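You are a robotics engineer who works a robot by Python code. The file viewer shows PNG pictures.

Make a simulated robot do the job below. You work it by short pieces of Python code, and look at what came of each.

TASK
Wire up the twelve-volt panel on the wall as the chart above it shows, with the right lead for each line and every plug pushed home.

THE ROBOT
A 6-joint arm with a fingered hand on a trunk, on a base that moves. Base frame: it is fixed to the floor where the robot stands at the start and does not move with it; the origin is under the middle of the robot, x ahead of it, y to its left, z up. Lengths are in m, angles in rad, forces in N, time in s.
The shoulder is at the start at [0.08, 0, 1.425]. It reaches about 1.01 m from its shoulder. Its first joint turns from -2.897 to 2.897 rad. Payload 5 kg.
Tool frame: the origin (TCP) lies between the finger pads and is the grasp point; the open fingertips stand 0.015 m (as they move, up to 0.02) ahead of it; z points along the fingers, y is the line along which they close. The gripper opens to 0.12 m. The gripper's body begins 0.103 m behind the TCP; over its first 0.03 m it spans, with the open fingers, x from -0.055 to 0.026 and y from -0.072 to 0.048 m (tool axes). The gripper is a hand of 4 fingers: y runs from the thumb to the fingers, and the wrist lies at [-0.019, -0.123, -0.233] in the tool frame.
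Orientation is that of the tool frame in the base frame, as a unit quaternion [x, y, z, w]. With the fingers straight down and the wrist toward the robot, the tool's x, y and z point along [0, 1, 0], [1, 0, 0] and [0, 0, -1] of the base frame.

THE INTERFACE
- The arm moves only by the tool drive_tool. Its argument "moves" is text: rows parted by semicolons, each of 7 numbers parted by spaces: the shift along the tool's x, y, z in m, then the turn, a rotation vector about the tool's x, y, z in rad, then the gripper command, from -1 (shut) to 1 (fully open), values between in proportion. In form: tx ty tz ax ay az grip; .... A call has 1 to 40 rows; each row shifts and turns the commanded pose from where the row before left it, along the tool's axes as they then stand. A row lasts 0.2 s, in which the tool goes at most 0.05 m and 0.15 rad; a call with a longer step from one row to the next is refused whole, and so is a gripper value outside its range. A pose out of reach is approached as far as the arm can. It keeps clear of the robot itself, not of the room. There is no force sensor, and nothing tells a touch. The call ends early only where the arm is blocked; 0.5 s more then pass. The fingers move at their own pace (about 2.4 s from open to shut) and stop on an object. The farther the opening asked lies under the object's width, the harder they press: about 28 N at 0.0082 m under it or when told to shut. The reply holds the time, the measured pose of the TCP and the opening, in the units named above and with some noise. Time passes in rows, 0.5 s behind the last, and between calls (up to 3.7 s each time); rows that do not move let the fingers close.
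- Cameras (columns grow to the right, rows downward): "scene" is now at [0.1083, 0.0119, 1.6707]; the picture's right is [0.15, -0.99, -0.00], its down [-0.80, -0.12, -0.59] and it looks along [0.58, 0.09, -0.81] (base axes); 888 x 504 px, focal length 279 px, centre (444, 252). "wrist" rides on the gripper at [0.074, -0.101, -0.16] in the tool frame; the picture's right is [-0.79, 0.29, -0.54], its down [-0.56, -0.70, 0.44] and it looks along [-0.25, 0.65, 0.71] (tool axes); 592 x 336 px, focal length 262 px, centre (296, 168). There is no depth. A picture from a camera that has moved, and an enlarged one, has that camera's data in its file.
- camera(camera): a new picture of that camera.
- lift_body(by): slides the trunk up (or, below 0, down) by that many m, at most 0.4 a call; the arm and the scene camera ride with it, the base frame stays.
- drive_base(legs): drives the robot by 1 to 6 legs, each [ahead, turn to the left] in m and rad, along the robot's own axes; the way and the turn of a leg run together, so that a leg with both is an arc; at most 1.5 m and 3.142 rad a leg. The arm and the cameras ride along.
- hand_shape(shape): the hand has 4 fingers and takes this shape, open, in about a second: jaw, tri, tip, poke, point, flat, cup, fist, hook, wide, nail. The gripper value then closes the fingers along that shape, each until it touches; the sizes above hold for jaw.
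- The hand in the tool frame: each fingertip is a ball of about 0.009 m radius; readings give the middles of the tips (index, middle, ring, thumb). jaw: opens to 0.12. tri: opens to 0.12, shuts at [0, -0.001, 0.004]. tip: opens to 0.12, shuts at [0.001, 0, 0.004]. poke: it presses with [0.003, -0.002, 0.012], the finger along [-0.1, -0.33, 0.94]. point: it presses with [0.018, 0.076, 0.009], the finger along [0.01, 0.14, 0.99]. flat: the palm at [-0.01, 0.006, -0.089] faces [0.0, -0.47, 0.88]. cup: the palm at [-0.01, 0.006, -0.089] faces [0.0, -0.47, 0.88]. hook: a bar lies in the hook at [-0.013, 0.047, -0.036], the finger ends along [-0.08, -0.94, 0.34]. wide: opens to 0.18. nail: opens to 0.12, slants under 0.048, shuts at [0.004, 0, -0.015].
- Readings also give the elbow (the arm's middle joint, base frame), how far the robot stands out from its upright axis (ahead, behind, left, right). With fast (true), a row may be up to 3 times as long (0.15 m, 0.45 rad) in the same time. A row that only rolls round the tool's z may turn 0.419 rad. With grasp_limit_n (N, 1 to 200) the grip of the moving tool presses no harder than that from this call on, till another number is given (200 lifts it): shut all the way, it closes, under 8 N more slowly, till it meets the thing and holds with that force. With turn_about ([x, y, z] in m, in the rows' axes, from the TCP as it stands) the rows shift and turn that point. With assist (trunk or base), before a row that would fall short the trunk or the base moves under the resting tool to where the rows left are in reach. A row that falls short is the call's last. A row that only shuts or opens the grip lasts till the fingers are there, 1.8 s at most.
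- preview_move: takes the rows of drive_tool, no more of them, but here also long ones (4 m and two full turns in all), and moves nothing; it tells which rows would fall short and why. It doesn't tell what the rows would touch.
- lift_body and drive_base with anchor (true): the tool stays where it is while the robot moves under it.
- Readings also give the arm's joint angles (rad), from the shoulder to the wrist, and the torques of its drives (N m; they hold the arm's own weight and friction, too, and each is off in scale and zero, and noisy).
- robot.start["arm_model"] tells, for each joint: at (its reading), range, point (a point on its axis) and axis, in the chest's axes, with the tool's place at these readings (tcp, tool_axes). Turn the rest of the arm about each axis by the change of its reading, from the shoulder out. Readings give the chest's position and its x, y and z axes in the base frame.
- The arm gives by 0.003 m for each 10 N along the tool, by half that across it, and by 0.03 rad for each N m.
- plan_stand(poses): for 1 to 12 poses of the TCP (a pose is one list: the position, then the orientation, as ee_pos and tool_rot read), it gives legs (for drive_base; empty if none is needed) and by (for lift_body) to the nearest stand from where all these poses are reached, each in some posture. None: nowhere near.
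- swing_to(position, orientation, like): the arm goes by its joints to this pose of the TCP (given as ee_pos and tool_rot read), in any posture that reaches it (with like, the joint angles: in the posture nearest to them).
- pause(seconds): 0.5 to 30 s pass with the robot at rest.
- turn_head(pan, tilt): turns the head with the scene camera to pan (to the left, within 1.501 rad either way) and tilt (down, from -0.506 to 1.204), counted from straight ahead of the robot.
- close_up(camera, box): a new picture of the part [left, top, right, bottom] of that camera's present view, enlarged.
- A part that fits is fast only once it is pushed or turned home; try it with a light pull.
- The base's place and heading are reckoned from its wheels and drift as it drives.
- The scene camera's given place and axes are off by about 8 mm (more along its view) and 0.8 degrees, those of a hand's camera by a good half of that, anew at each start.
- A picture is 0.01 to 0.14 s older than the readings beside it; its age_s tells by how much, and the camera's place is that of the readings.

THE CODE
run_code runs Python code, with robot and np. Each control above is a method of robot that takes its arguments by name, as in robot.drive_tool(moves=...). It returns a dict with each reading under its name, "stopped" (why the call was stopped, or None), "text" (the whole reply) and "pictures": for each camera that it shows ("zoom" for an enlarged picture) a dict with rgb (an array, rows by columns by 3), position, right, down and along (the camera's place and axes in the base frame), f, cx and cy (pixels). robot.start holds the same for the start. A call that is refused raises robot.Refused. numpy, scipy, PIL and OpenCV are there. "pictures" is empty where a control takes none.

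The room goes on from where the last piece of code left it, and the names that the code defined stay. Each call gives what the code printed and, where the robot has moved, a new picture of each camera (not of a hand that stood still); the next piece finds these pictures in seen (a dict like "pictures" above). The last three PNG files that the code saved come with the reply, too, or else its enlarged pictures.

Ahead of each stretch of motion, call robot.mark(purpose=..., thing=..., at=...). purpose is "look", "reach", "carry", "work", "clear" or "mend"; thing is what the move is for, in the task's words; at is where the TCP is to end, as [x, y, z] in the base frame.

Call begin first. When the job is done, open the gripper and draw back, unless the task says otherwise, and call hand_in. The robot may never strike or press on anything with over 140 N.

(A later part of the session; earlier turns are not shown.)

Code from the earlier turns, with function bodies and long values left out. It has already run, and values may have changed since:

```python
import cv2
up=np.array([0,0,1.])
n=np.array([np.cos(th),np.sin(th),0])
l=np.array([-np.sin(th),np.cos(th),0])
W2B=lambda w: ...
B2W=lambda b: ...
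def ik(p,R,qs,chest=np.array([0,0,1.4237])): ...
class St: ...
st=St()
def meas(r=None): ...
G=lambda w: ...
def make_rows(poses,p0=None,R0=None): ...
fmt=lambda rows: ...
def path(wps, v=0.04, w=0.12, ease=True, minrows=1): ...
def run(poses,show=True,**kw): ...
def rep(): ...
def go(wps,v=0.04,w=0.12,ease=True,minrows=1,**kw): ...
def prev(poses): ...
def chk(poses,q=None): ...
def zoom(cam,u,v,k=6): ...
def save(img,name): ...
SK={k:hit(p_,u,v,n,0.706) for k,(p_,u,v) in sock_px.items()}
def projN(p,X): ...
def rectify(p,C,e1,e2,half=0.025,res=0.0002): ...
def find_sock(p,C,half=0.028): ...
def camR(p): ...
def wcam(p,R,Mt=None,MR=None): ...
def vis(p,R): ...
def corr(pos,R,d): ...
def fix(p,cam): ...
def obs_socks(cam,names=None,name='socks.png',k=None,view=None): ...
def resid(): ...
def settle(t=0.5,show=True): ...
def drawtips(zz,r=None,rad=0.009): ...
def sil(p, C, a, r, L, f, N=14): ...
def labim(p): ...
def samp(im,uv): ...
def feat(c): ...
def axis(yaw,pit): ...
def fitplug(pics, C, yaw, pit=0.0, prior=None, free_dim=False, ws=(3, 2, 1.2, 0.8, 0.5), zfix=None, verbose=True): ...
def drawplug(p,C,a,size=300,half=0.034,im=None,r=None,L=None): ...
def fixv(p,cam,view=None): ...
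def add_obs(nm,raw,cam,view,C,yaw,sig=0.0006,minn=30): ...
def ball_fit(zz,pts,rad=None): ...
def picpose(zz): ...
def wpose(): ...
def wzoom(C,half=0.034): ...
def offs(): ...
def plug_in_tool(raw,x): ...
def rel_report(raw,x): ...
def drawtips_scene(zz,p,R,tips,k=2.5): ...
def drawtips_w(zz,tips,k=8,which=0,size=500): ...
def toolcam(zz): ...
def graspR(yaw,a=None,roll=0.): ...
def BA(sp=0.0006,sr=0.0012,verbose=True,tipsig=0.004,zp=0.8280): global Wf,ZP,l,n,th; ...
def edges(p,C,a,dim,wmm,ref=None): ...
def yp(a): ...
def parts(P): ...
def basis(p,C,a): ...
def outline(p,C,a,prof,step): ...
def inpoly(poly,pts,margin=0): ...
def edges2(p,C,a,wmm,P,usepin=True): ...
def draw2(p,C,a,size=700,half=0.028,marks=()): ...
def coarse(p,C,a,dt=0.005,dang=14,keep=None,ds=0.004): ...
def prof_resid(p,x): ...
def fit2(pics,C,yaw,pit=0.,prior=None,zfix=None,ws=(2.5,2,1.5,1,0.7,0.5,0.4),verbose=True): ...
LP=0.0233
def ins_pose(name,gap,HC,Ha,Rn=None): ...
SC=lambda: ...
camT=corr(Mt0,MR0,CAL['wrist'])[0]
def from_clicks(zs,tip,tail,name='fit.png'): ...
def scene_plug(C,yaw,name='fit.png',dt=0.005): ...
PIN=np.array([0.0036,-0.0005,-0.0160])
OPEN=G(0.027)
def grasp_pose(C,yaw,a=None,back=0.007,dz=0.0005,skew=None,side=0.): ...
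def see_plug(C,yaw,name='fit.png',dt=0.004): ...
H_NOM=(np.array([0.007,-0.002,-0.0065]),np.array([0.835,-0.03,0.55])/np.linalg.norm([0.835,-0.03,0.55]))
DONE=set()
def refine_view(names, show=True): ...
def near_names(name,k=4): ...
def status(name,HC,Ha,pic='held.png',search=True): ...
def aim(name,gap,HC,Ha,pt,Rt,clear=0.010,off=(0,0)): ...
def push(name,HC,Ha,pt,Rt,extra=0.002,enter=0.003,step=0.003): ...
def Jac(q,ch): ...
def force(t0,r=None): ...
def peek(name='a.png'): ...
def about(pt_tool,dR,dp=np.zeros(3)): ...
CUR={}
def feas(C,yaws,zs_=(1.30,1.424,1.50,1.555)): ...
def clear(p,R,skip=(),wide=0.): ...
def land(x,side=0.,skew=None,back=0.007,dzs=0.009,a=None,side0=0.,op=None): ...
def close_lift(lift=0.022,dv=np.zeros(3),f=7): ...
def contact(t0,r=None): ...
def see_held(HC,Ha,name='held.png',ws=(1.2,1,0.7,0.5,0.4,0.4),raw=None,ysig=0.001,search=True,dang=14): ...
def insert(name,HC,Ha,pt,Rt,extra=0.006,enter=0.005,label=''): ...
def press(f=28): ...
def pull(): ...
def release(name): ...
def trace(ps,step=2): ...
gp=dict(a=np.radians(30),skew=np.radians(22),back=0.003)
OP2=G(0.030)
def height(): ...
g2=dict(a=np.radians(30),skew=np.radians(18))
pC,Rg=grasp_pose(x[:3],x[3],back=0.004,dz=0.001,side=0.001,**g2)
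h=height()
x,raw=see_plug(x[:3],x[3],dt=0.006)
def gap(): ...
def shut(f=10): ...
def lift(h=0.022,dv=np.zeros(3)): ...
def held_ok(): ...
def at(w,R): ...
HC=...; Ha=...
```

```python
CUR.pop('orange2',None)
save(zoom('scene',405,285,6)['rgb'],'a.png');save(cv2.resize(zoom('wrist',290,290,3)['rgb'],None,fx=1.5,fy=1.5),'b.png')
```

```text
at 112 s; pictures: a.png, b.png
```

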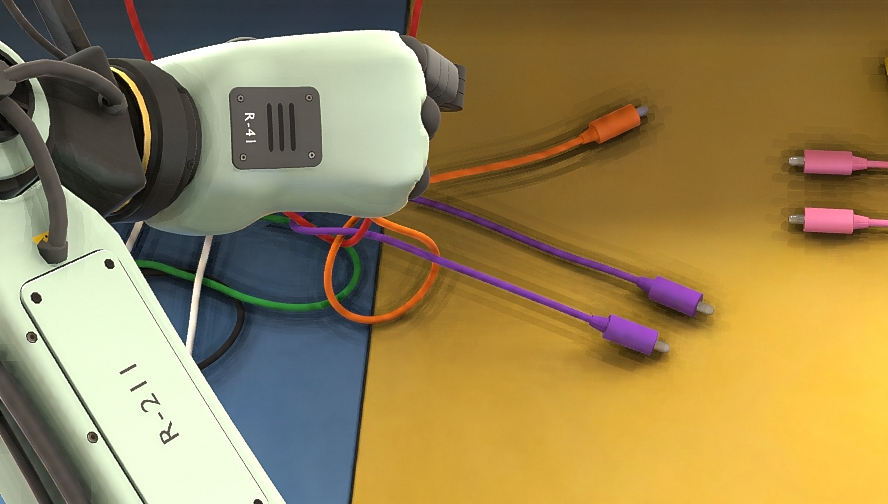

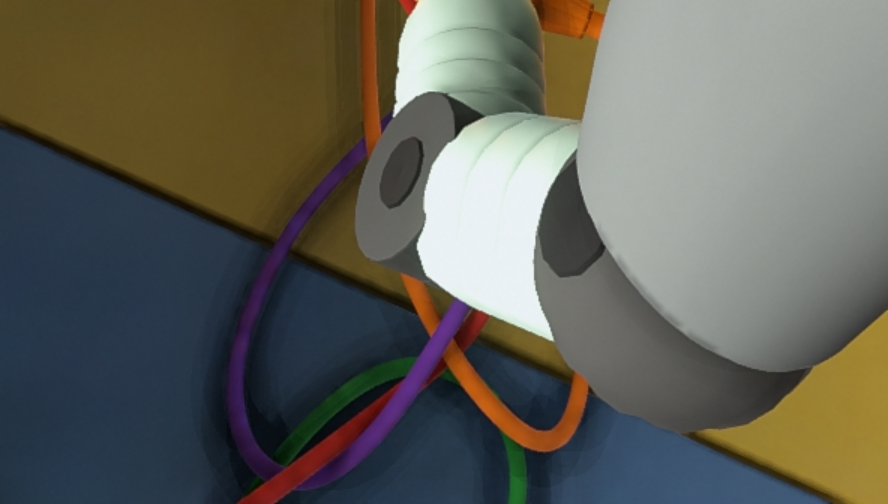

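```python
# roll sign: camera further left
Rn=graspR(np.radians(3),np.radians(27),roll=np.radians(-6))
pi_=SK['CHARGE']-n*(0.012+LP)-Rn@HC;print('cam at home',B2W(pi_+Rn@camT+n*0.021))
ps=path([at([0.615,0.29,0.99],Rn),(pi_-n*0.02,Rn,-1),(pi_,Rn,-1)],v=0.025);trace(ps,4);print(prev(ps))
```

```text
cam at home [0.6919 0.4905 1.1385]
ik err max 0.0031 q min [-1.01  0.28  0.    0.21 -0.91 -1.95  1.98] q max [-0.83  1.12  0.    1.75 -0.82 -1.62  2.57]
  pinch [0.586 0.17  0.985] cam [0.565 0.268 1.142] wrist [0.45 0.28 1.16]
  pinch [0.606 0.261 0.989] cam [0.592 0.371 1.139] wrist [0.48 0.39 1.16]
  pinch [0.642 0.361 0.991] cam [0.631 0.475 1.138] wrist [0.52 0.5  1.16]
  pinch [0.682 0.377 0.992] cam [0.671 0.49  1.138] wrist [0.56 0.51 1.16]
would fall short: row 12 (row 12: the arm is stretched; short by 0.003 m and 0.0 rad; the last pose is in reach with the trunk moved by -0.05 m; with assist the robot looks for a place from which the rows are in reach)
fingertips at the last pose, as now bent (base frame): [[0.62, 0.465, 0.992], [0.578, 0.474, 1.033], [0.555, 0.471, 1.03], [0.613, 0.49, 0.991]]
at 112 s; pictures: scene, wrist
```

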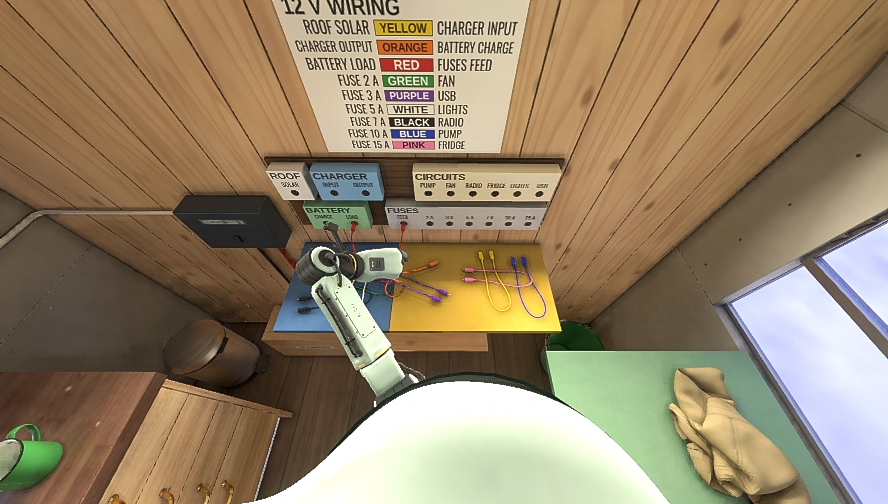

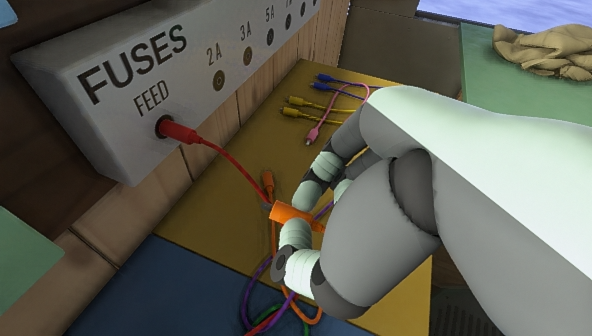

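```python
def scan(name,tilts=(20,25,30),rolls=(-8,0,10,20),czs=(1.424,1.38,1.34,1.30),yaw=2):
    for tl in tilts:
        for ro in rolls:
            Rn=graspR(np.radians(yaw),np.radians(tl),roll=np.radians(ro));p=SK[name]-n*(0.0141-0.008)-Rn@HC;c_=B2W(p+Rn@camT-n*0.008);o=[]
            for cz in czs:
                q,e=ik(p,Rn,[-0.9,.8,0,0.8,-.8,-1.7,2.4],np.array([0,0,cz]));o.append('%.2f/%.2f'%(q[3],q[5]) if e<1e-3 else '  --  (%.0f)'%(e*1000))
            print(name,tl,ro,'cam',c_.round(3),o)
scan('CHARGE');scan('SOLAR',tilts=(22,30),rolls=(0,12,24),czs=(1.5,1.424,1.38));scan('INPUT',tilts=(22,30),rolls=(0,12),czs=(1.5,1.424,1.38))
```

```text
CHARGE 20 -8 cam [0.714 0.497 1.135] ['  --  (34)', '  --  (24)', '  --  (16)', '  --  (11)']
CHARGE 20 0 cam [0.715 0.475 1.15 ] ['  --  (16)', '  --  (7)', '0.21/-1.70', '0.48/-1.85']
CHARGE 20 10 cam [0.716 0.445 1.164] ['0.48/-1.62', '0.65/-1.75', '0.75/-1.84', '0.81/-1.91']
CHARGE 20 20 cam [0.717 0.413 1.173] ['0.81/-1.67', '0.90/-1.77', '0.97/-1.86', '1.01/-1.93']
CHARGE 25 -8 cam [0.7   0.496 1.135] ['  --  (27)', '  --  (16)', '  --  (8)', '  --  (2)']
CHARGE 25 0 cam [0.7   0.474 1.15 ] ['  --  (9)', '0.28/-1.64', '0.54/-1.78', '0.65/-1.86']
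CHARGE 25 10 cam [0.701 0.445 1.164] ['0.62/-1.63', '0.76/-1.74', '0.84/-1.82', '0.90/-1.89']
CHARGE 25 20 cam [0.702 0.413 1.173] ['0.88/-1.65', '0.97/-1.75', '1.03/-1.83', '1.08/-1.90']
CHARGE 30 -8 cam [0.685 0.496 1.134] ['  --  (20)', '  --  (9)', '  --  (1)', '0.50/-1.82']
CHARGE 30 0 cam [0.686 0.474 1.149] ['  --  (4)', '0.52/-1.69', '0.67/-1.78', '0.76/-1.85']
CHARGE 30 10 cam [0.687 0.444 1.163] ['0.70/-1.62', '0.83/-1.72', '0.91/-1.80', '0.97/-1.87']
CHARGE 30 20 cam [0.688 0.413 1.172] ['0.93/-1.62', '1.02/-1.72', '1.09/-1.80', '1.13/-1.87']
SOLAR 22 0 cam [0.709 0.522 1.28 ] ['  --  (27)', '  --  (16)', '  --  (12)']
SOLAR 22 12 cam [0.71  0.486 1.296] ['  --  (1)', '0.56/-1.80', '0.62/-1.87']
SOLAR 22 24 cam [0.712 0.447 1.304] ['0.79/-1.69', '0.89/-1.84', '0.92/-1.92']
SOLAR 30 0 cam [0.686 0.521 1.278] ['  --  (16)', '  --  (4)', '0.31/-1.77']
SOLAR 30 12 cam [0.687 0.485 1.295] ['0.56/-1.63', '0.74/-1.80', '0.79/-1.86']
SOLAR 30 24 cam [0.689 0.447 1.303] ['0.89/-1.66', '1.00/-1.81', '1.03/-1.88']
INPUT 22 0 cam [0.709 0.41  1.28 ] ['0.86/-1.86', '0.98/-1.98', '  --  (10)']
INPUT 22 12 cam [0.71  0.374 1.296] ['1.08/-1.87', '1.17/-2.00', '  --  (17)']
INPUT 30 0 cam [0.686 0.409 1.278] ['0.98/-1.81', '1.10/-1.92', '1.14/-1.98']
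INPUT 30 12 cam [0.687 0.373 1.295] ['1.17/-1.81', '1.26/-1.94', '1.29/-2.00']
at 112 s; pictures: none, as the robot has not moved
```

```python
Rn=graspR(np.radians(3),np.radians(27),roll=np.radians(11))
pi_=SK['CHARGE']-n*(0.012+LP)-Rn@HC
ps=path([at([0.615,0.29,0.99],Rn),(pi_-n*0.02,Rn,-1),(pi_,Rn,-1)],v=0.022);trace(ps,6)
run(ps);settle(0.6);print(gap(),st.r['joint torques'])
HC,Ha,pt,Rt=status('CHARGE',HC,Ha)
```

```text
ik err max 0.0000 q min [-0.95  0.28  0.    0.9  -0.85 -1.93  1.98] q max [-0.82  0.83  0.    1.77 -0.63 -1.73  2.39]
  pinch [0.586 0.168 0.985] cam [0.565 0.263 1.144] wrist [0.45 0.28 1.16]
  pinch [0.612 0.282 0.99 ] cam [0.603 0.35  1.163] wrist [0.49 0.36 1.19]
  pinch [0.673 0.375 0.991] cam [0.664 0.441 1.165] wrist [0.55 0.45 1.19]
  pinch [0.682 0.375 0.991] cam [0.673 0.441 1.165] wrist [0.56 0.45 1.19]
t 114.9 W [0.6852 0.3768 0.976 ] err mm [-0.7 -1.1  0.7] rot err [-0.0049 -0.0005  0.0001] open 0.0053 q [-0.92  0.83  0.    0.91 -0.63 -1.73  2.38] chestz 1.4244
t 115.5 W [0.685  0.3767 0.9761] err mm [-0.9 -1.2  0.8] rot err [-0.003  -0.0006  0.0005] open 0.0054 q [-0.92  0.82  0.    0.92 -0.63 -1.73  2.38] chestz 1.4244
0.0257 [-2.36, 29.56, -0.85, 11.76, -1.53, 0.05, -0.24]
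sockets [('SOLAR', np.float64(0.3))] shift [ 0.9 -0.1 -0. ] vs cmd [-2.2 -1.8  0.2]
W [0.6857 0.3776 0.9869] yaw 3.7 pit 6.5 n [(51, 26)] med 0.16 sd [0.2 0.3 0.7] [0.5 1.3] dr -0.19
HC [ 7.6 -3.3 -8.4] tilt 20.7 skew -1.9 pin [29.4 -4.1 -0.1] ym -3.4 s -6.6 cam clear -8
PIN vs CHARGE fwd/left/up mm [-14.3   0.2   3.4] yaw 3.7 pitch 6.5
at 115 s; pictures: scene, wrist, held.png
```

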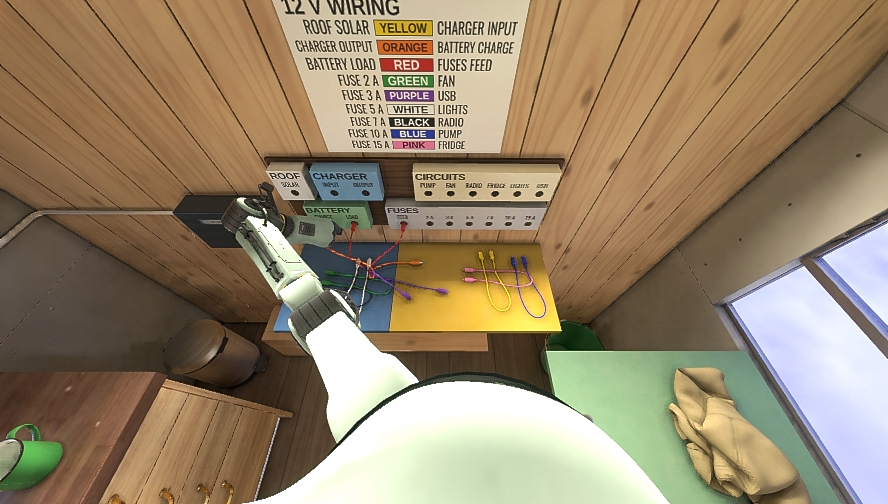

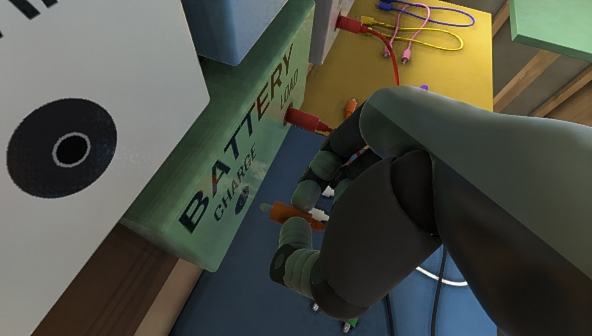

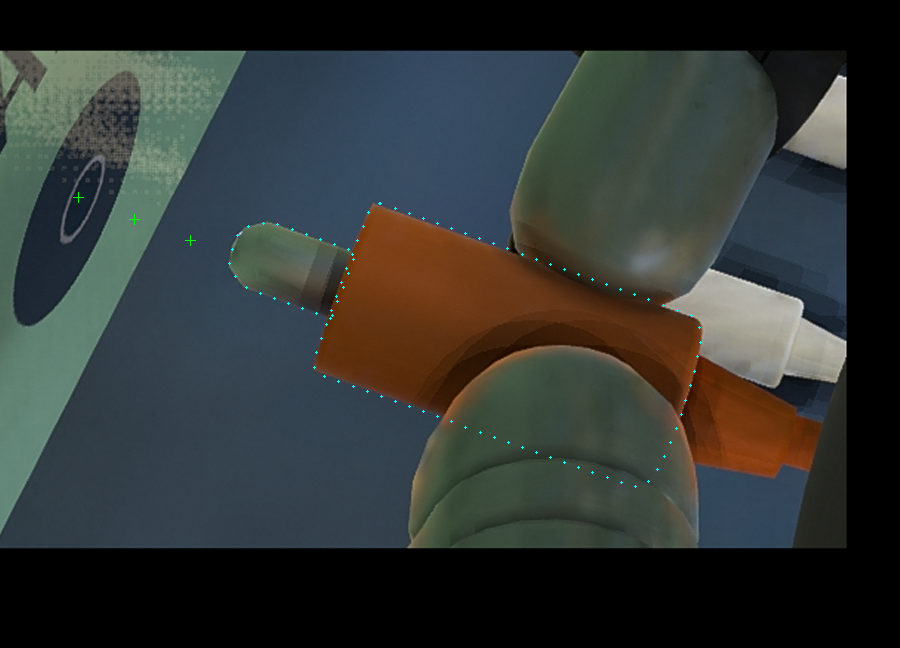

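```python
zs=zoom('scene',385,268,6);save(zs['rgb'],'a.png');save(cv2.resize(zs['rgb'][130:400,180:520],None,fx=2.6,fy=2.6,interpolation=cv2.INTER_CUBIC),'b.png')
```

```text
at 115 s; pictures: a.png, b.png
```

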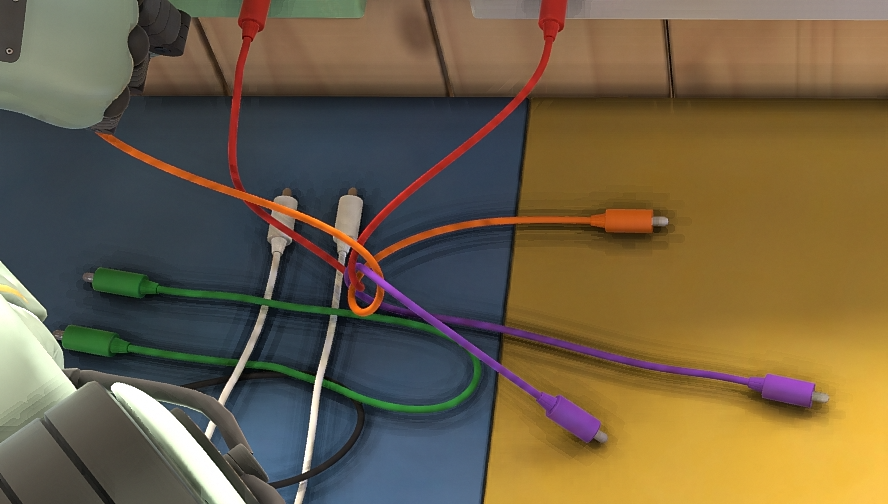

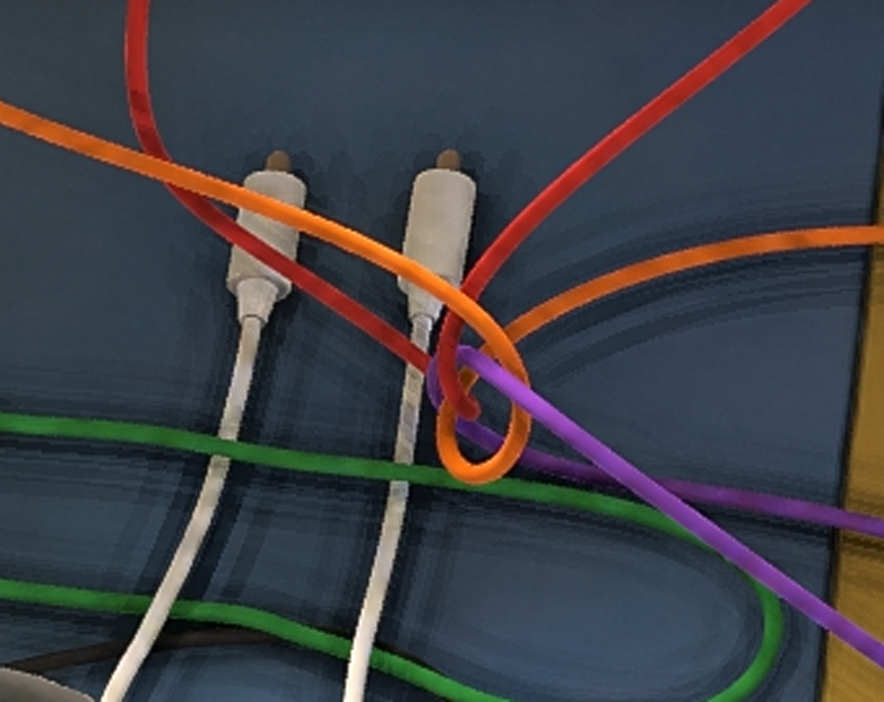

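```python
p1,R1=aim('CHARGE',0.003,HC,Ha,pt,Rt,clear=0.009)
go([(p1,R1,-1)],v=0.004,w=0.04);settle(0.5);t0=st.r['joint torques']
HC,Ha,pt,Rt=status('CHARGE',HC,Ha,search=False);print('cam',B2W(pt+Rt@camT))
```

```text
left over misalignment 5.3 deg
t 116.6 W [0.6966 0.3778 0.9737] err mm [-0.  -0.4  0.9] rot err [-0.003  -0.0021  0.0041] open 0.0054 q [-0.91  0.89  0.    0.78 -0.61 -1.7   2.41] chestz 1.4244
t 117.1 W [0.6967 0.3779 0.9739] err mm [-0.  -0.3  1.1] rot err [-0.0034 -0.006   0.0036] open 0.0054 q [-0.91  0.89  0.    0.78 -0.61 -1.7   2.41] chestz 1.4244
sockets [('SOLAR', np.float64(0.2))] shift [ 0.3 -0.9 -0.5] vs cmd [-0.8 -1.6  0.7]
W [0.6989 0.3788 0.9849] yaw 2.4 pit 3.6 n [(51, 26)] med 0.13 sd [0.1 0.2 0.7] [0.6 1.4] dr -0.18
HC [ 7.4 -3.1 -8. ] tilt 21.7 skew -1.2 pin [29.1 -3.6  0.6] ym -3.4 s -6.6 cam clear -4
PIN vs CHARGE fwd/left/up mm [-1.7  0.  -0.3] yaw 2.4 pitch 3.6
cam [0.6903 0.4404 1.1631]
at 117 s; pictures: scene, wrist, held.png
```

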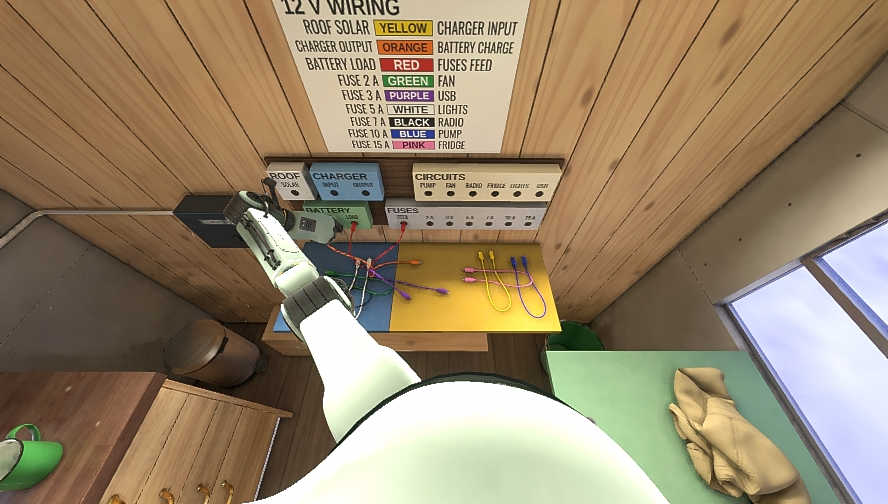

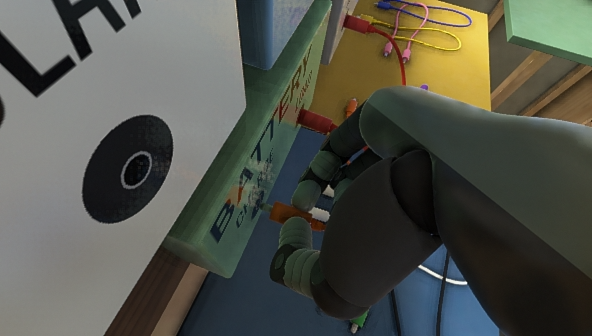

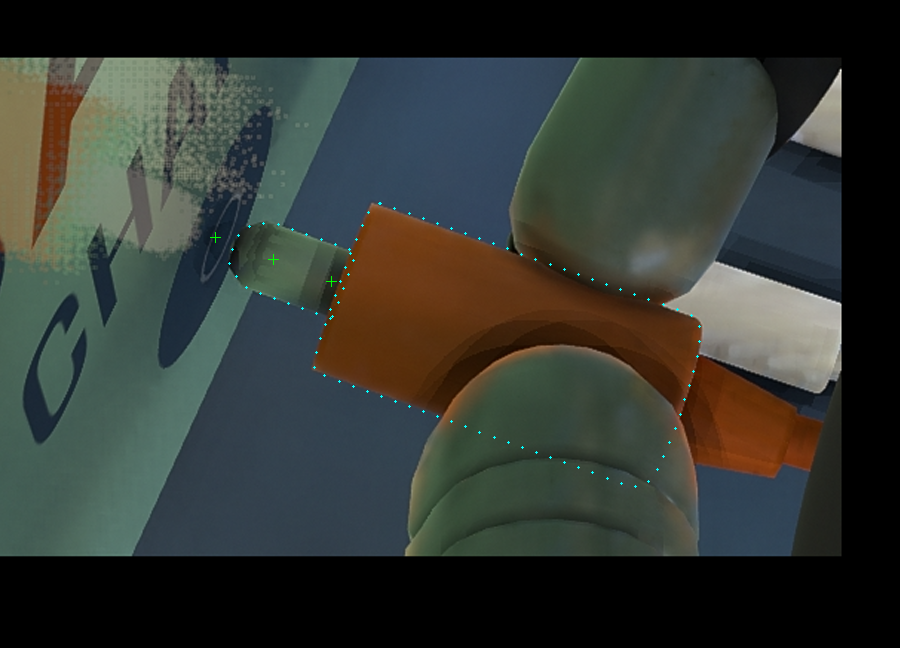

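```python
F=insert('CHARGE',HC,Ha,pt,Rt,extra=0.009,label='orange')
if F[0]<5: press()
p,R=wpose();print('cam',B2W(p+R@camT))
```

```text
entered [3.2 2.1 1.1] [-2.5 -0.4  1.1]
pressed [12.2  2.2  5.1] [-6.4 -0.5  0.1] [0.0049, 0.0095, -0.0136] [0.0029, -0.0146, -0.017]
cam [0.704  0.4421 1.1631]
at 120 s; pictures: scene, wrist, b.png, a.png
```

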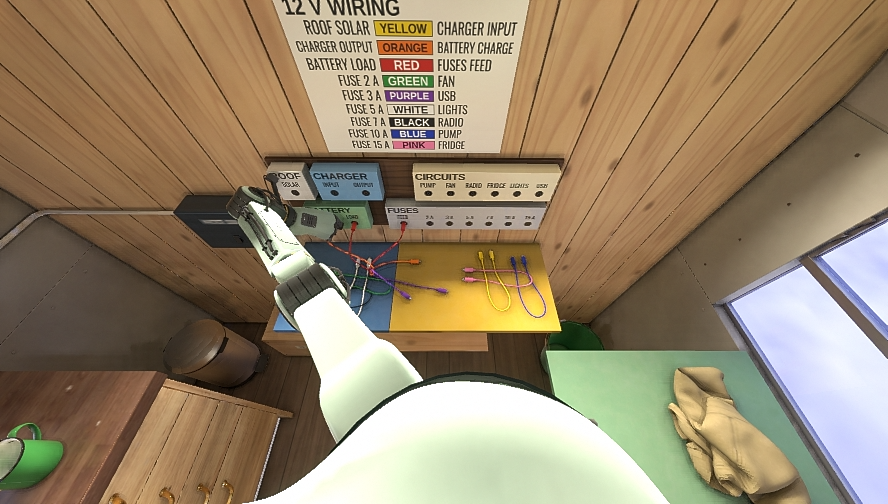

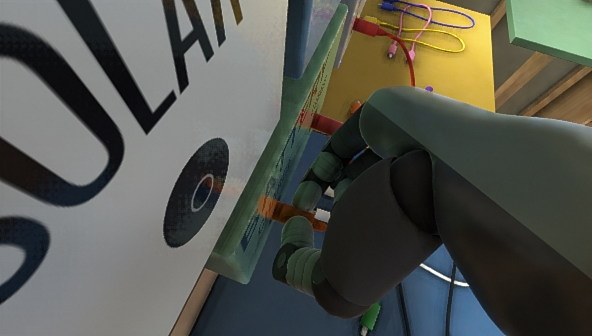

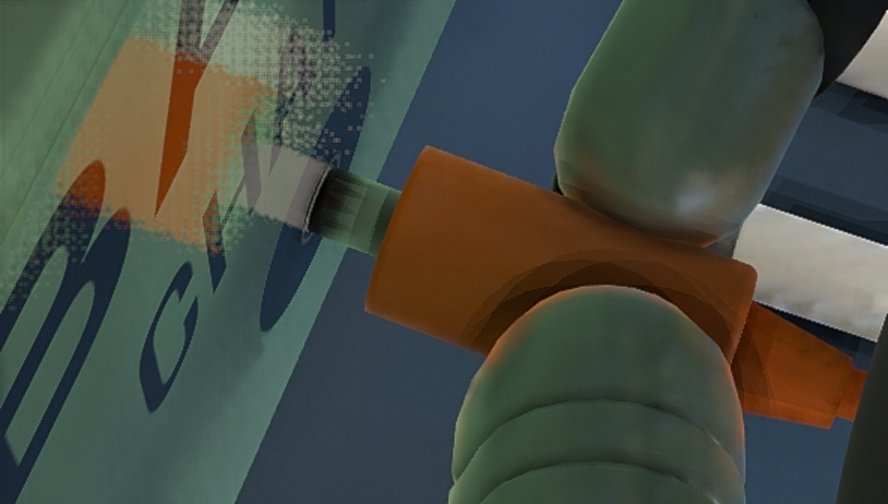

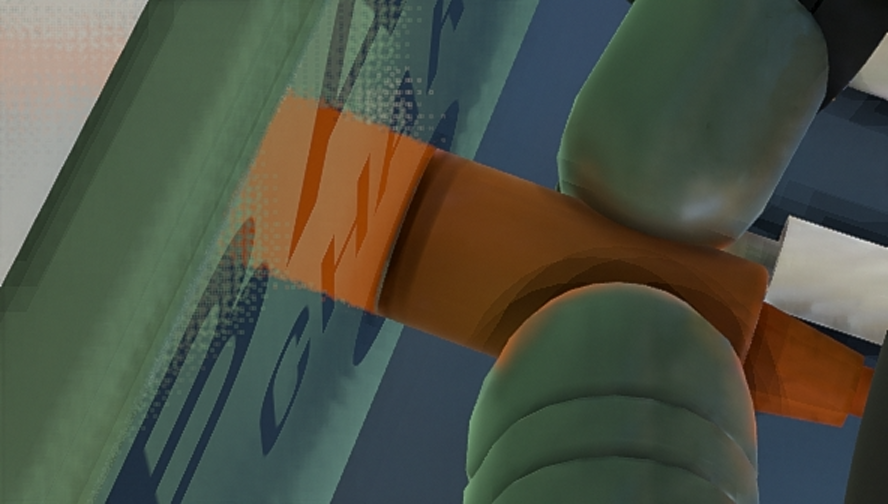

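```python
pull();DONE.add('CHARGE')
zs=zoom('scene',385,272,6);save(zs['rgb'],'a.png');save(cv2.resize(zs['rgb'][110:380,180:520],None,fx=2.6,fy=2.6,interpolation=cv2.INTER_CUBIC),'c.png')
```

```text
pull [-0.7  0.4  3. ] [ 1.1 -0.8  0.3]
at 120 s; pictures: scene, wrist, b.png, a.png, c.png
```

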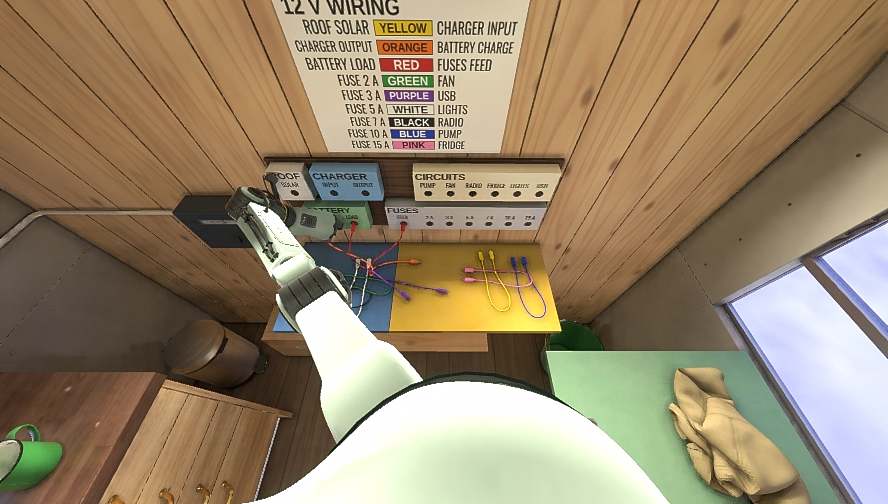

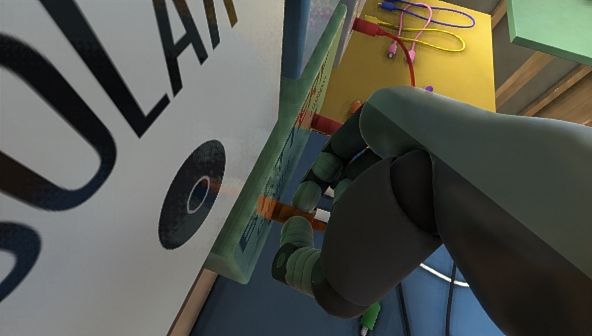

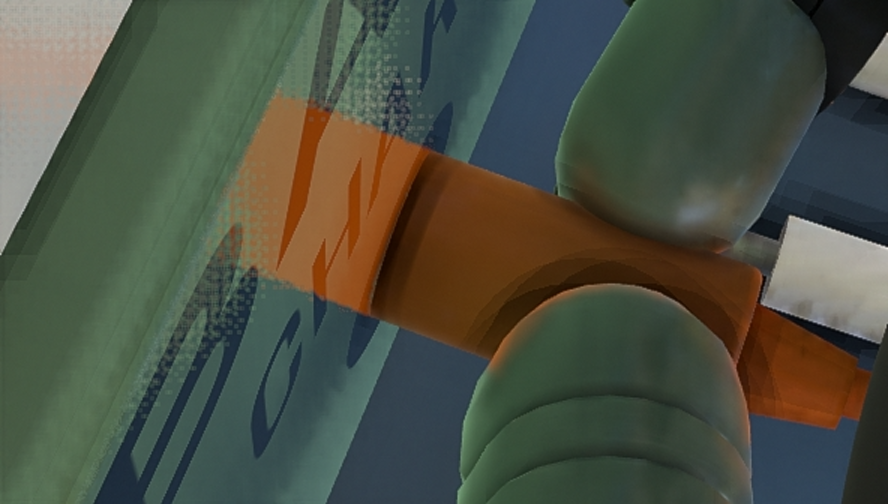

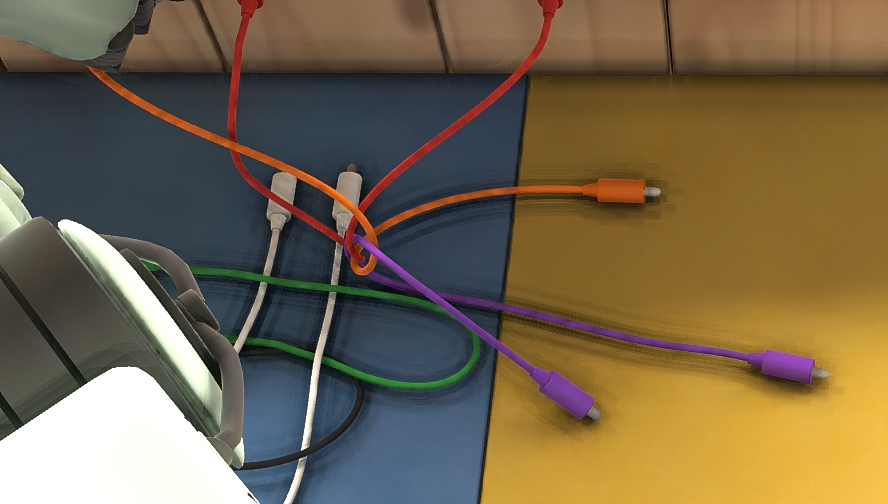

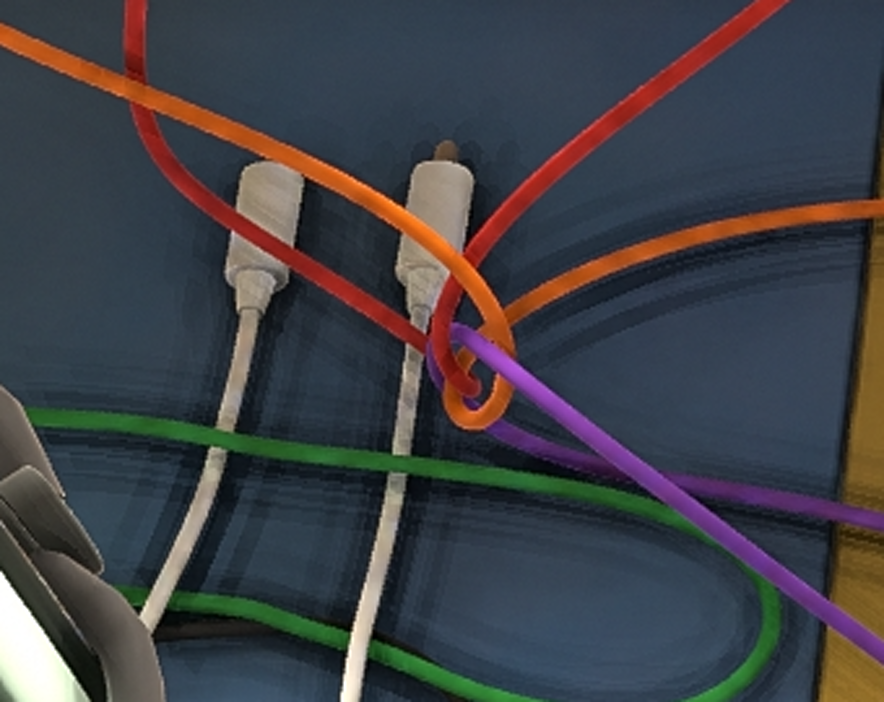

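```python
for k,a_,b_ in [('orange1',(661,191),(584,189)),('purple1',(829,373),(750,359)),('purple2',(598,418),(534,371))]:
    print(k,end=' ');CUR[k]=from_clicks(zs,a_,b_,None)
def bpose(x,back=0.004,dz=0.0,a=0.,skew=0.,side=0.):
    R=graspR(x[3]+np.pi+skew,a);f=axis(x[3],0);return x[:3]-f*back+np.cross(up,f)*side+up*dz-R@PIN,R
x=CUR['purple1'];pg,Rg=bpose(x);print(clear(*bpose(x,dz=0.003),['purple1']))
release('BATTERY CHARGE')
ps=path([(st.p+up*0.03-n*0.03,st.R,OPEN),at([0.575,0.22,1.02],graspR(np.radians(35),np.radians(20))),(pg+up*0.09+l*0.02,Rg,OPEN),(pg+up*0.022,Rg,OPEN)],v=0.04);ps=[(p,R,OPEN) for p,R,g in ps];trace(ps,3)
run(ps[:3],show=False)
robot.mark(purpose='reach',thing='purple lead, to draw it out of the red loop',at=pg.round(3).tolist())
run(ps[3:])
x,raw=see_plug(x[:3],x[3]);rel_report(raw,x)
```

```text
orange1 W [0.6806 0.1036 0.8281] yaw -90.9 pit -0.0 n [(55, 15)] med 0.20 sd [0.2 0.4 0. ] [1.2 0.1] dr -0.02
purple1 W [0.5627 0.0029 0.8281] yaw -102.7 pit 0.0 n [(59, 16)] med 0.08 sd [0.2 0.3 0. ] [1.  0.1] dr -0.01
purple2 W [0.5448 0.1254 0.8281] yaw -126.2 pit -0.0 n [(59, 15)] med 0.10 sd [0.2 0.3 0. ] [0.9 0.1] dr 0.01
[]
ik err max 0.0000 q min [-0.94 -0.04  0.    0.79 -0.72 -1.9   0.29] q max [-0.21  0.91  0.    2.11 -0.18 -1.21  2.39]
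  pinch [0.696 0.377 1.004] cam [0.695 0.443 1.178] wrist [0.58 0.46 1.21]
  pinch [0.631 0.345 1.021] cam [0.616 0.422 1.189] wrist [0.5  0.42 1.22]
  pinch [0.58  0.243 1.02 ] cam [0.542 0.33  1.18 ] wrist [0.43 0.29 1.22]
  pinch [0.569 0.155 1.008] cam [0.514 0.247 1.16 ] wrist [0.42 0.19 1.21]
  pinch [0.565 0.07  0.964] cam [0.495 0.161 1.11 ] wrist [0.43 0.08 1.17]
  pinch [0.564 0.017 0.896] cam [0.483 0.105 1.039] wrist [0.44 0.02 1.11]
  pinch [0.564 0.007 0.85 ] cam [0.483 0.094 0.993] wrist [0.44 0.01 1.07]
t 127.0 W [0.5622 0.0024 0.8341] err mm [-1.1 -0.8  0. ] rot err [0.0033 0.0023 0.0006] open 0.0279 q [-0.21 -0.04  0.    1.88 -0.17 -1.22  0.29] chestz 1.4253
W [0.5622 0.0025 0.8281] yaw -103.0 pit -0.0 n [(69, 19)] med 0.09 sd [0.1 0.1 0. ] [0.4 0.1] dr -0.07
tip 0 fwd/left/up mm [-5.7 20.8 20.1]
tip 3 fwd/left/up mm [ -4.3 -25.7  23.5]
at 127 s; pictures: scene, wrist, fit.png
```

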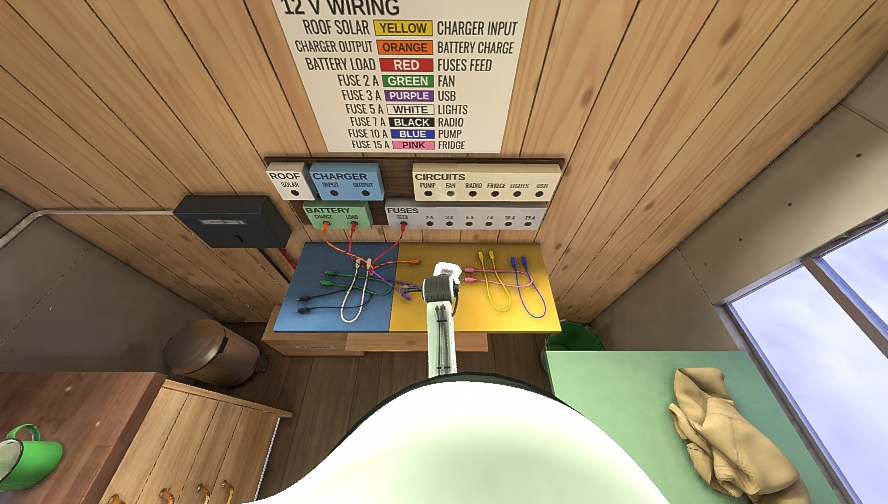

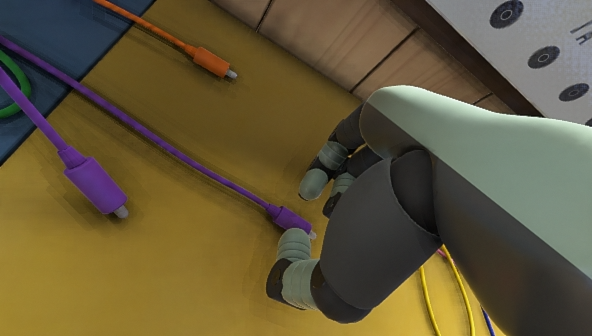

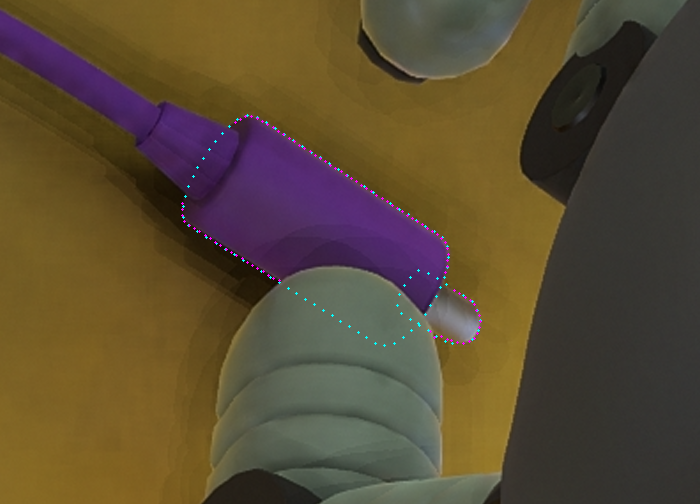

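```python
pg,Rg=bpose(x,dz=0.0005,side=0.001)
go([(pg+up*0.012,Rg,OPEN),(pg,Rg,OPEN)],v=0.009,ease=False)
h=height()
def knotpic(name='c.png',u=385,v=268):
    z_=zoom('scene',u,v,6);save(z_['rgb'],name);return z_
if h<6.5 and shut():
    robot.mark(purpose='work',thing='draw the purple lead out of the red loop',at=(st.p+up*0.05-l*0.07).round(3).tolist())
    lift(0.02);save(zoom('wrist',295,215,5)['rgb'],'a.png');t0=st.r['joint torques']
    go([(st.p+up*0.03-l*0.07-n*0.02,st.R,-1)],v=0.012,grasp_limit_n=20);print(gap());knotpic()
```

```text
t 128.0 W [0.5625 0.0025 0.8152] err mm [-1.2 -0.1  2.6] rot err [0.0033 0.0022 0.0055] open 0.0279 q [-0.21 -0.05  0.    1.82 -0.18 -1.16  0.3 ] chestz 1.4242
pinch height over plug axis 2.0 [-2.77, 11.48, -1.39, 11.74, -0.37, 0.87, -0.31]
shut 1.7 s, tips apart 27.7
t 130.8 W [0.5642 0.0033 0.8334] err mm [0.4 0.8 0.8] rot err [0.0033 0.0022 0.0055] open 0.0073 q [-0.21 -0.04  0.    1.87 -0.17 -1.22  0.29] chestz 1.4241
[0.0053, 0.0115, -0.0155] [0.0033, -0.0162, -0.0176]
t 132.7 W [ 0.5417 -0.0675  0.8629] err mm [-2.1 -0.   0.3] rot err [-0.0028  0.0005 -0.0002] open 0.0064 q [-0.02 -0.07  0.    1.99 -0.06 -1.28  0.09] chestz 1.4241
0.0266
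at 133 s; pictures: scene, wrist, a.png, c.png
```

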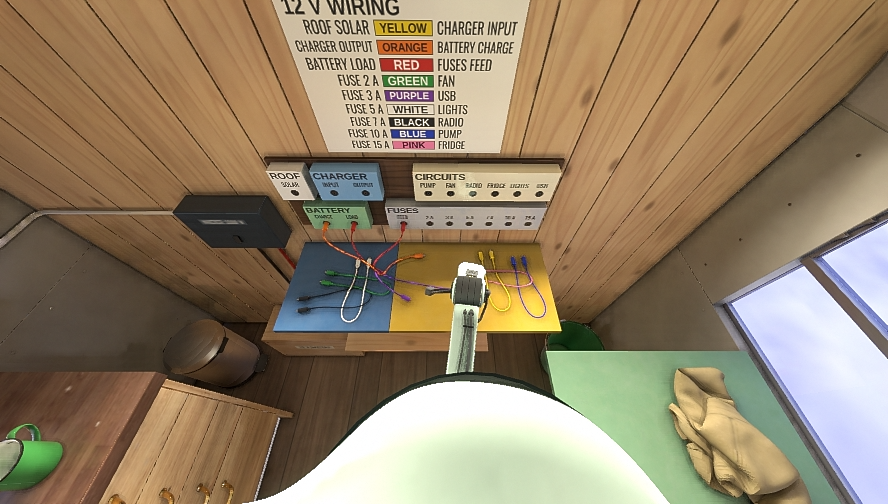

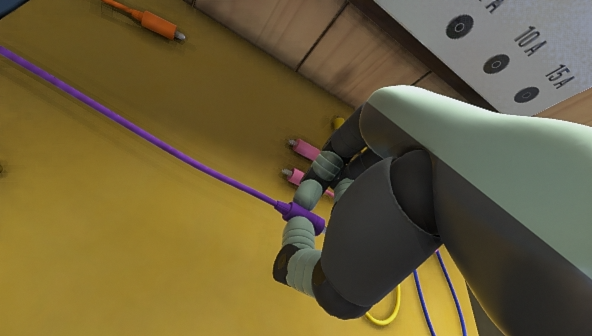

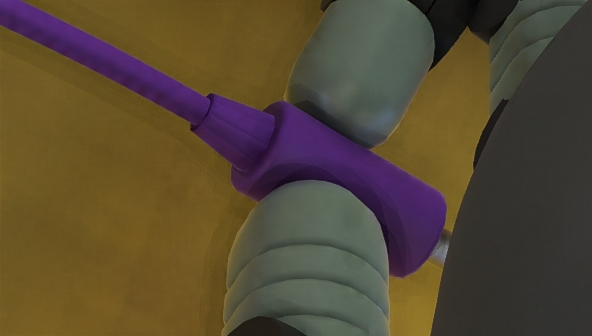

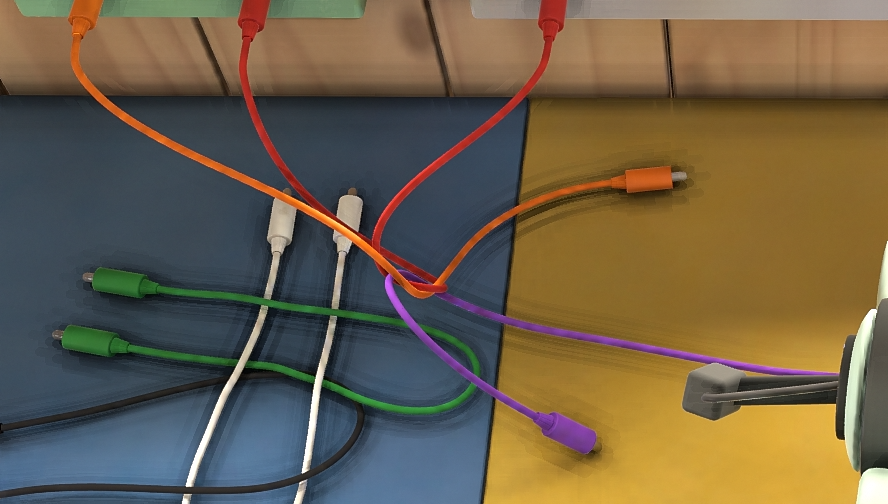

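```python
z_=zoom('scene',385,268,6);save(cv2.resize(z_['rgb'][190:360,310:520],None,fx=4.5,fy=4.5,interpolation=cv2.INTER_LANCZOS4),'c.png')
```

```text
at 133 s; pictures: c.png
```

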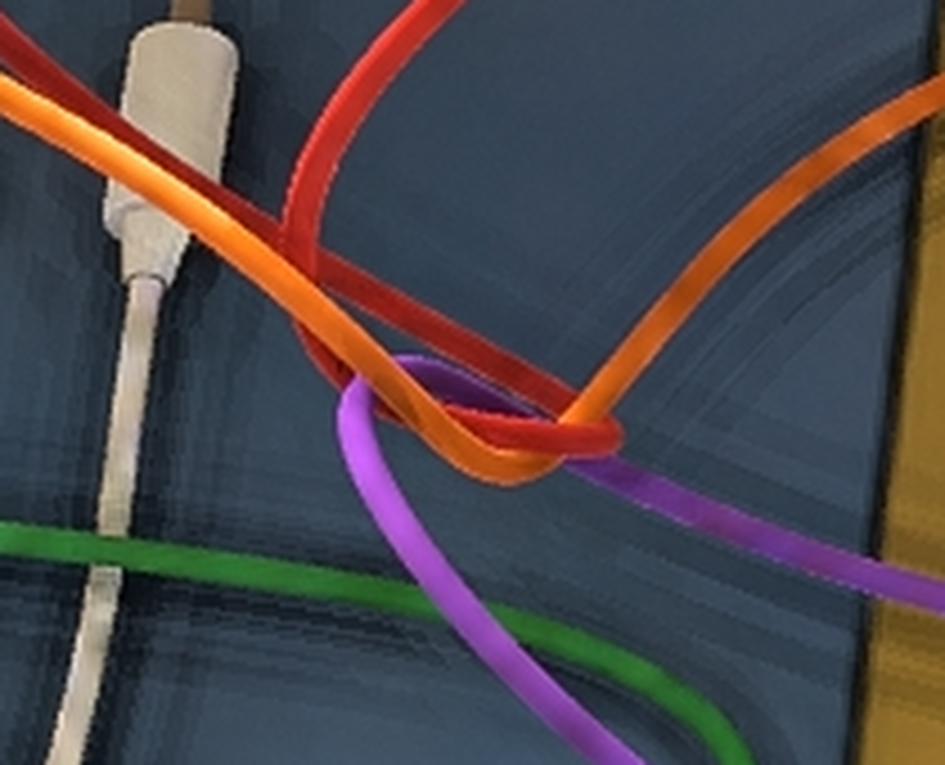

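```python
def kz(name='c.png',u=395,v=268):
    z_=zoom('scene',u,v,6);save(z_['rgb'],name);return z_
def pinchW(): return B2W(st.p+st.R@PIN)
go([at([0.515,-0.095,0.98],st.R)],v=0.014);print(gap(),st.r['joint torques']);kz()
```

```text
t 135.3 W [ 0.5129 -0.0997  0.9658] err mm [-1.8 -1.1  1.8] rot err [-0.0028  0.0005 -0.0002] open 0.0061 q [ 0.1  -0.02  0.    2.26  0.01 -1.6  -0.02] chestz 1.4241
0.0266 [-2.81, 12.82, -0.79, 11.64, -0.23, 1.14, -0.23]
at 135 s; pictures: scene, wrist, c.png
```

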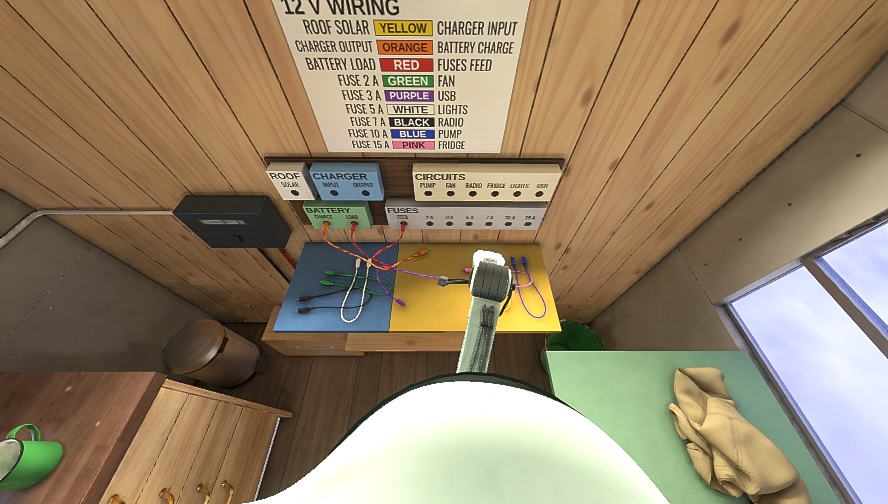

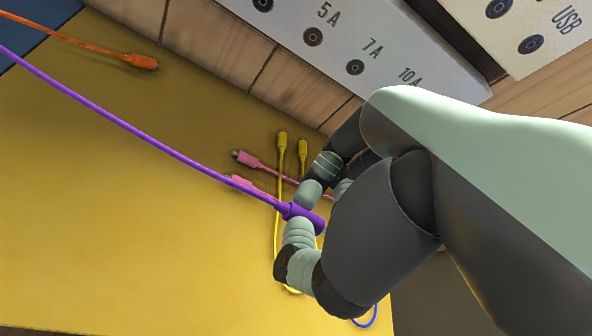

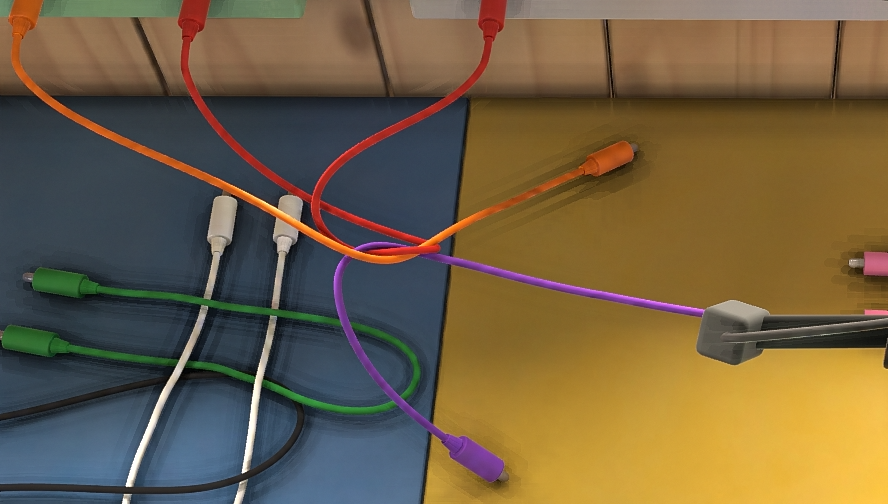

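```python
go([at([0.495,-0.19,1.01],st.R)],v=0.014);print(gap(),st.r['joint torques']);kz(u=405)
```

```text
t 137.8 W [ 0.4945 -0.1953  0.9951] err mm [-0.1 -1.7  1.1] rot err [-0.0044 -0.0006 -0.0002] open 0.0052 q [ 0.38  0.07  0.    2.27  0.18 -1.71 -0.22] chestz 1.4241
0.0249 [-2.47, 14.77, -1.78, 10.35, 0.0, 1.02, -0.21]
at 138 s; pictures: scene, wrist, c.png
```

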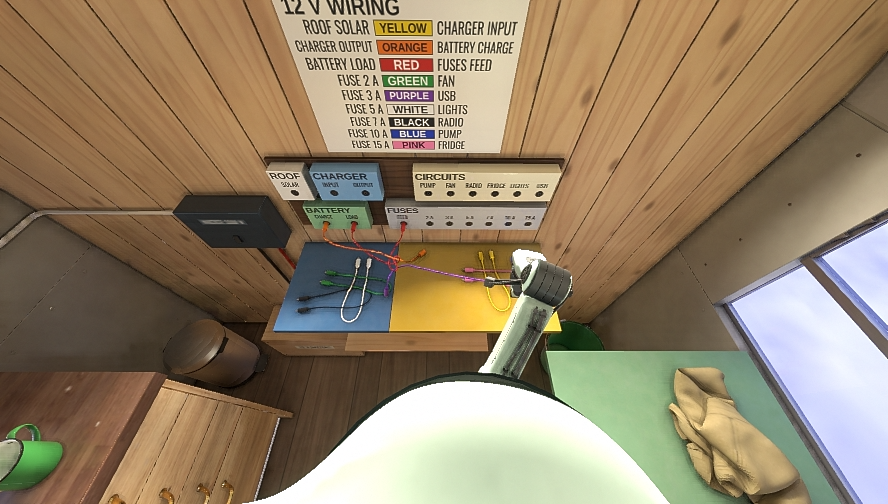

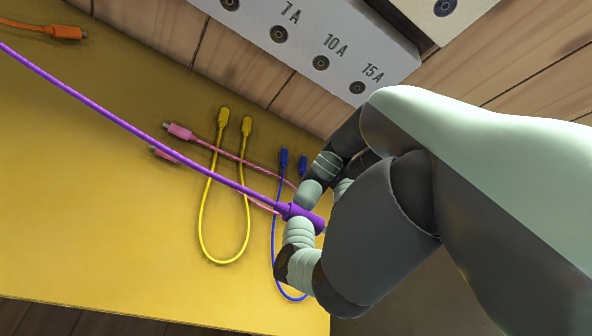

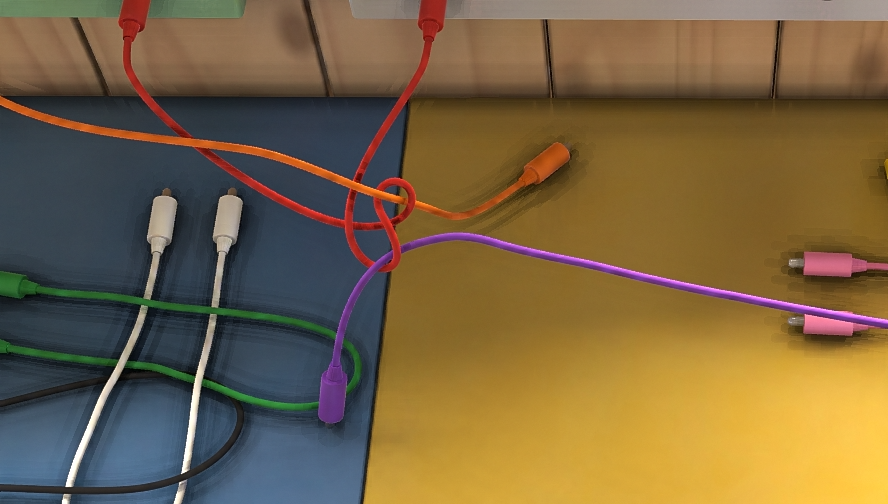

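```python
go([at([0.45,-0.245,1.03],st.R)],v=0.010);print(gap(),st.r['joint torques']);kz(u=410)
```

```text
t 140.7 W [ 0.4494 -0.2495  1.0154] err mm [-0.2 -0.9  1.4] rot err [-0.0044 -0.0006 -0.0002] open 0.0048 q [ 0.59  0.1   0.    2.31  0.31 -1.81 -0.35] chestz 1.4241
0.0256 [-1.83, 14.4, -0.94, 10.07, 0.29, 0.96, -0.2]
at 141 s; pictures: scene, wrist, c.png
```

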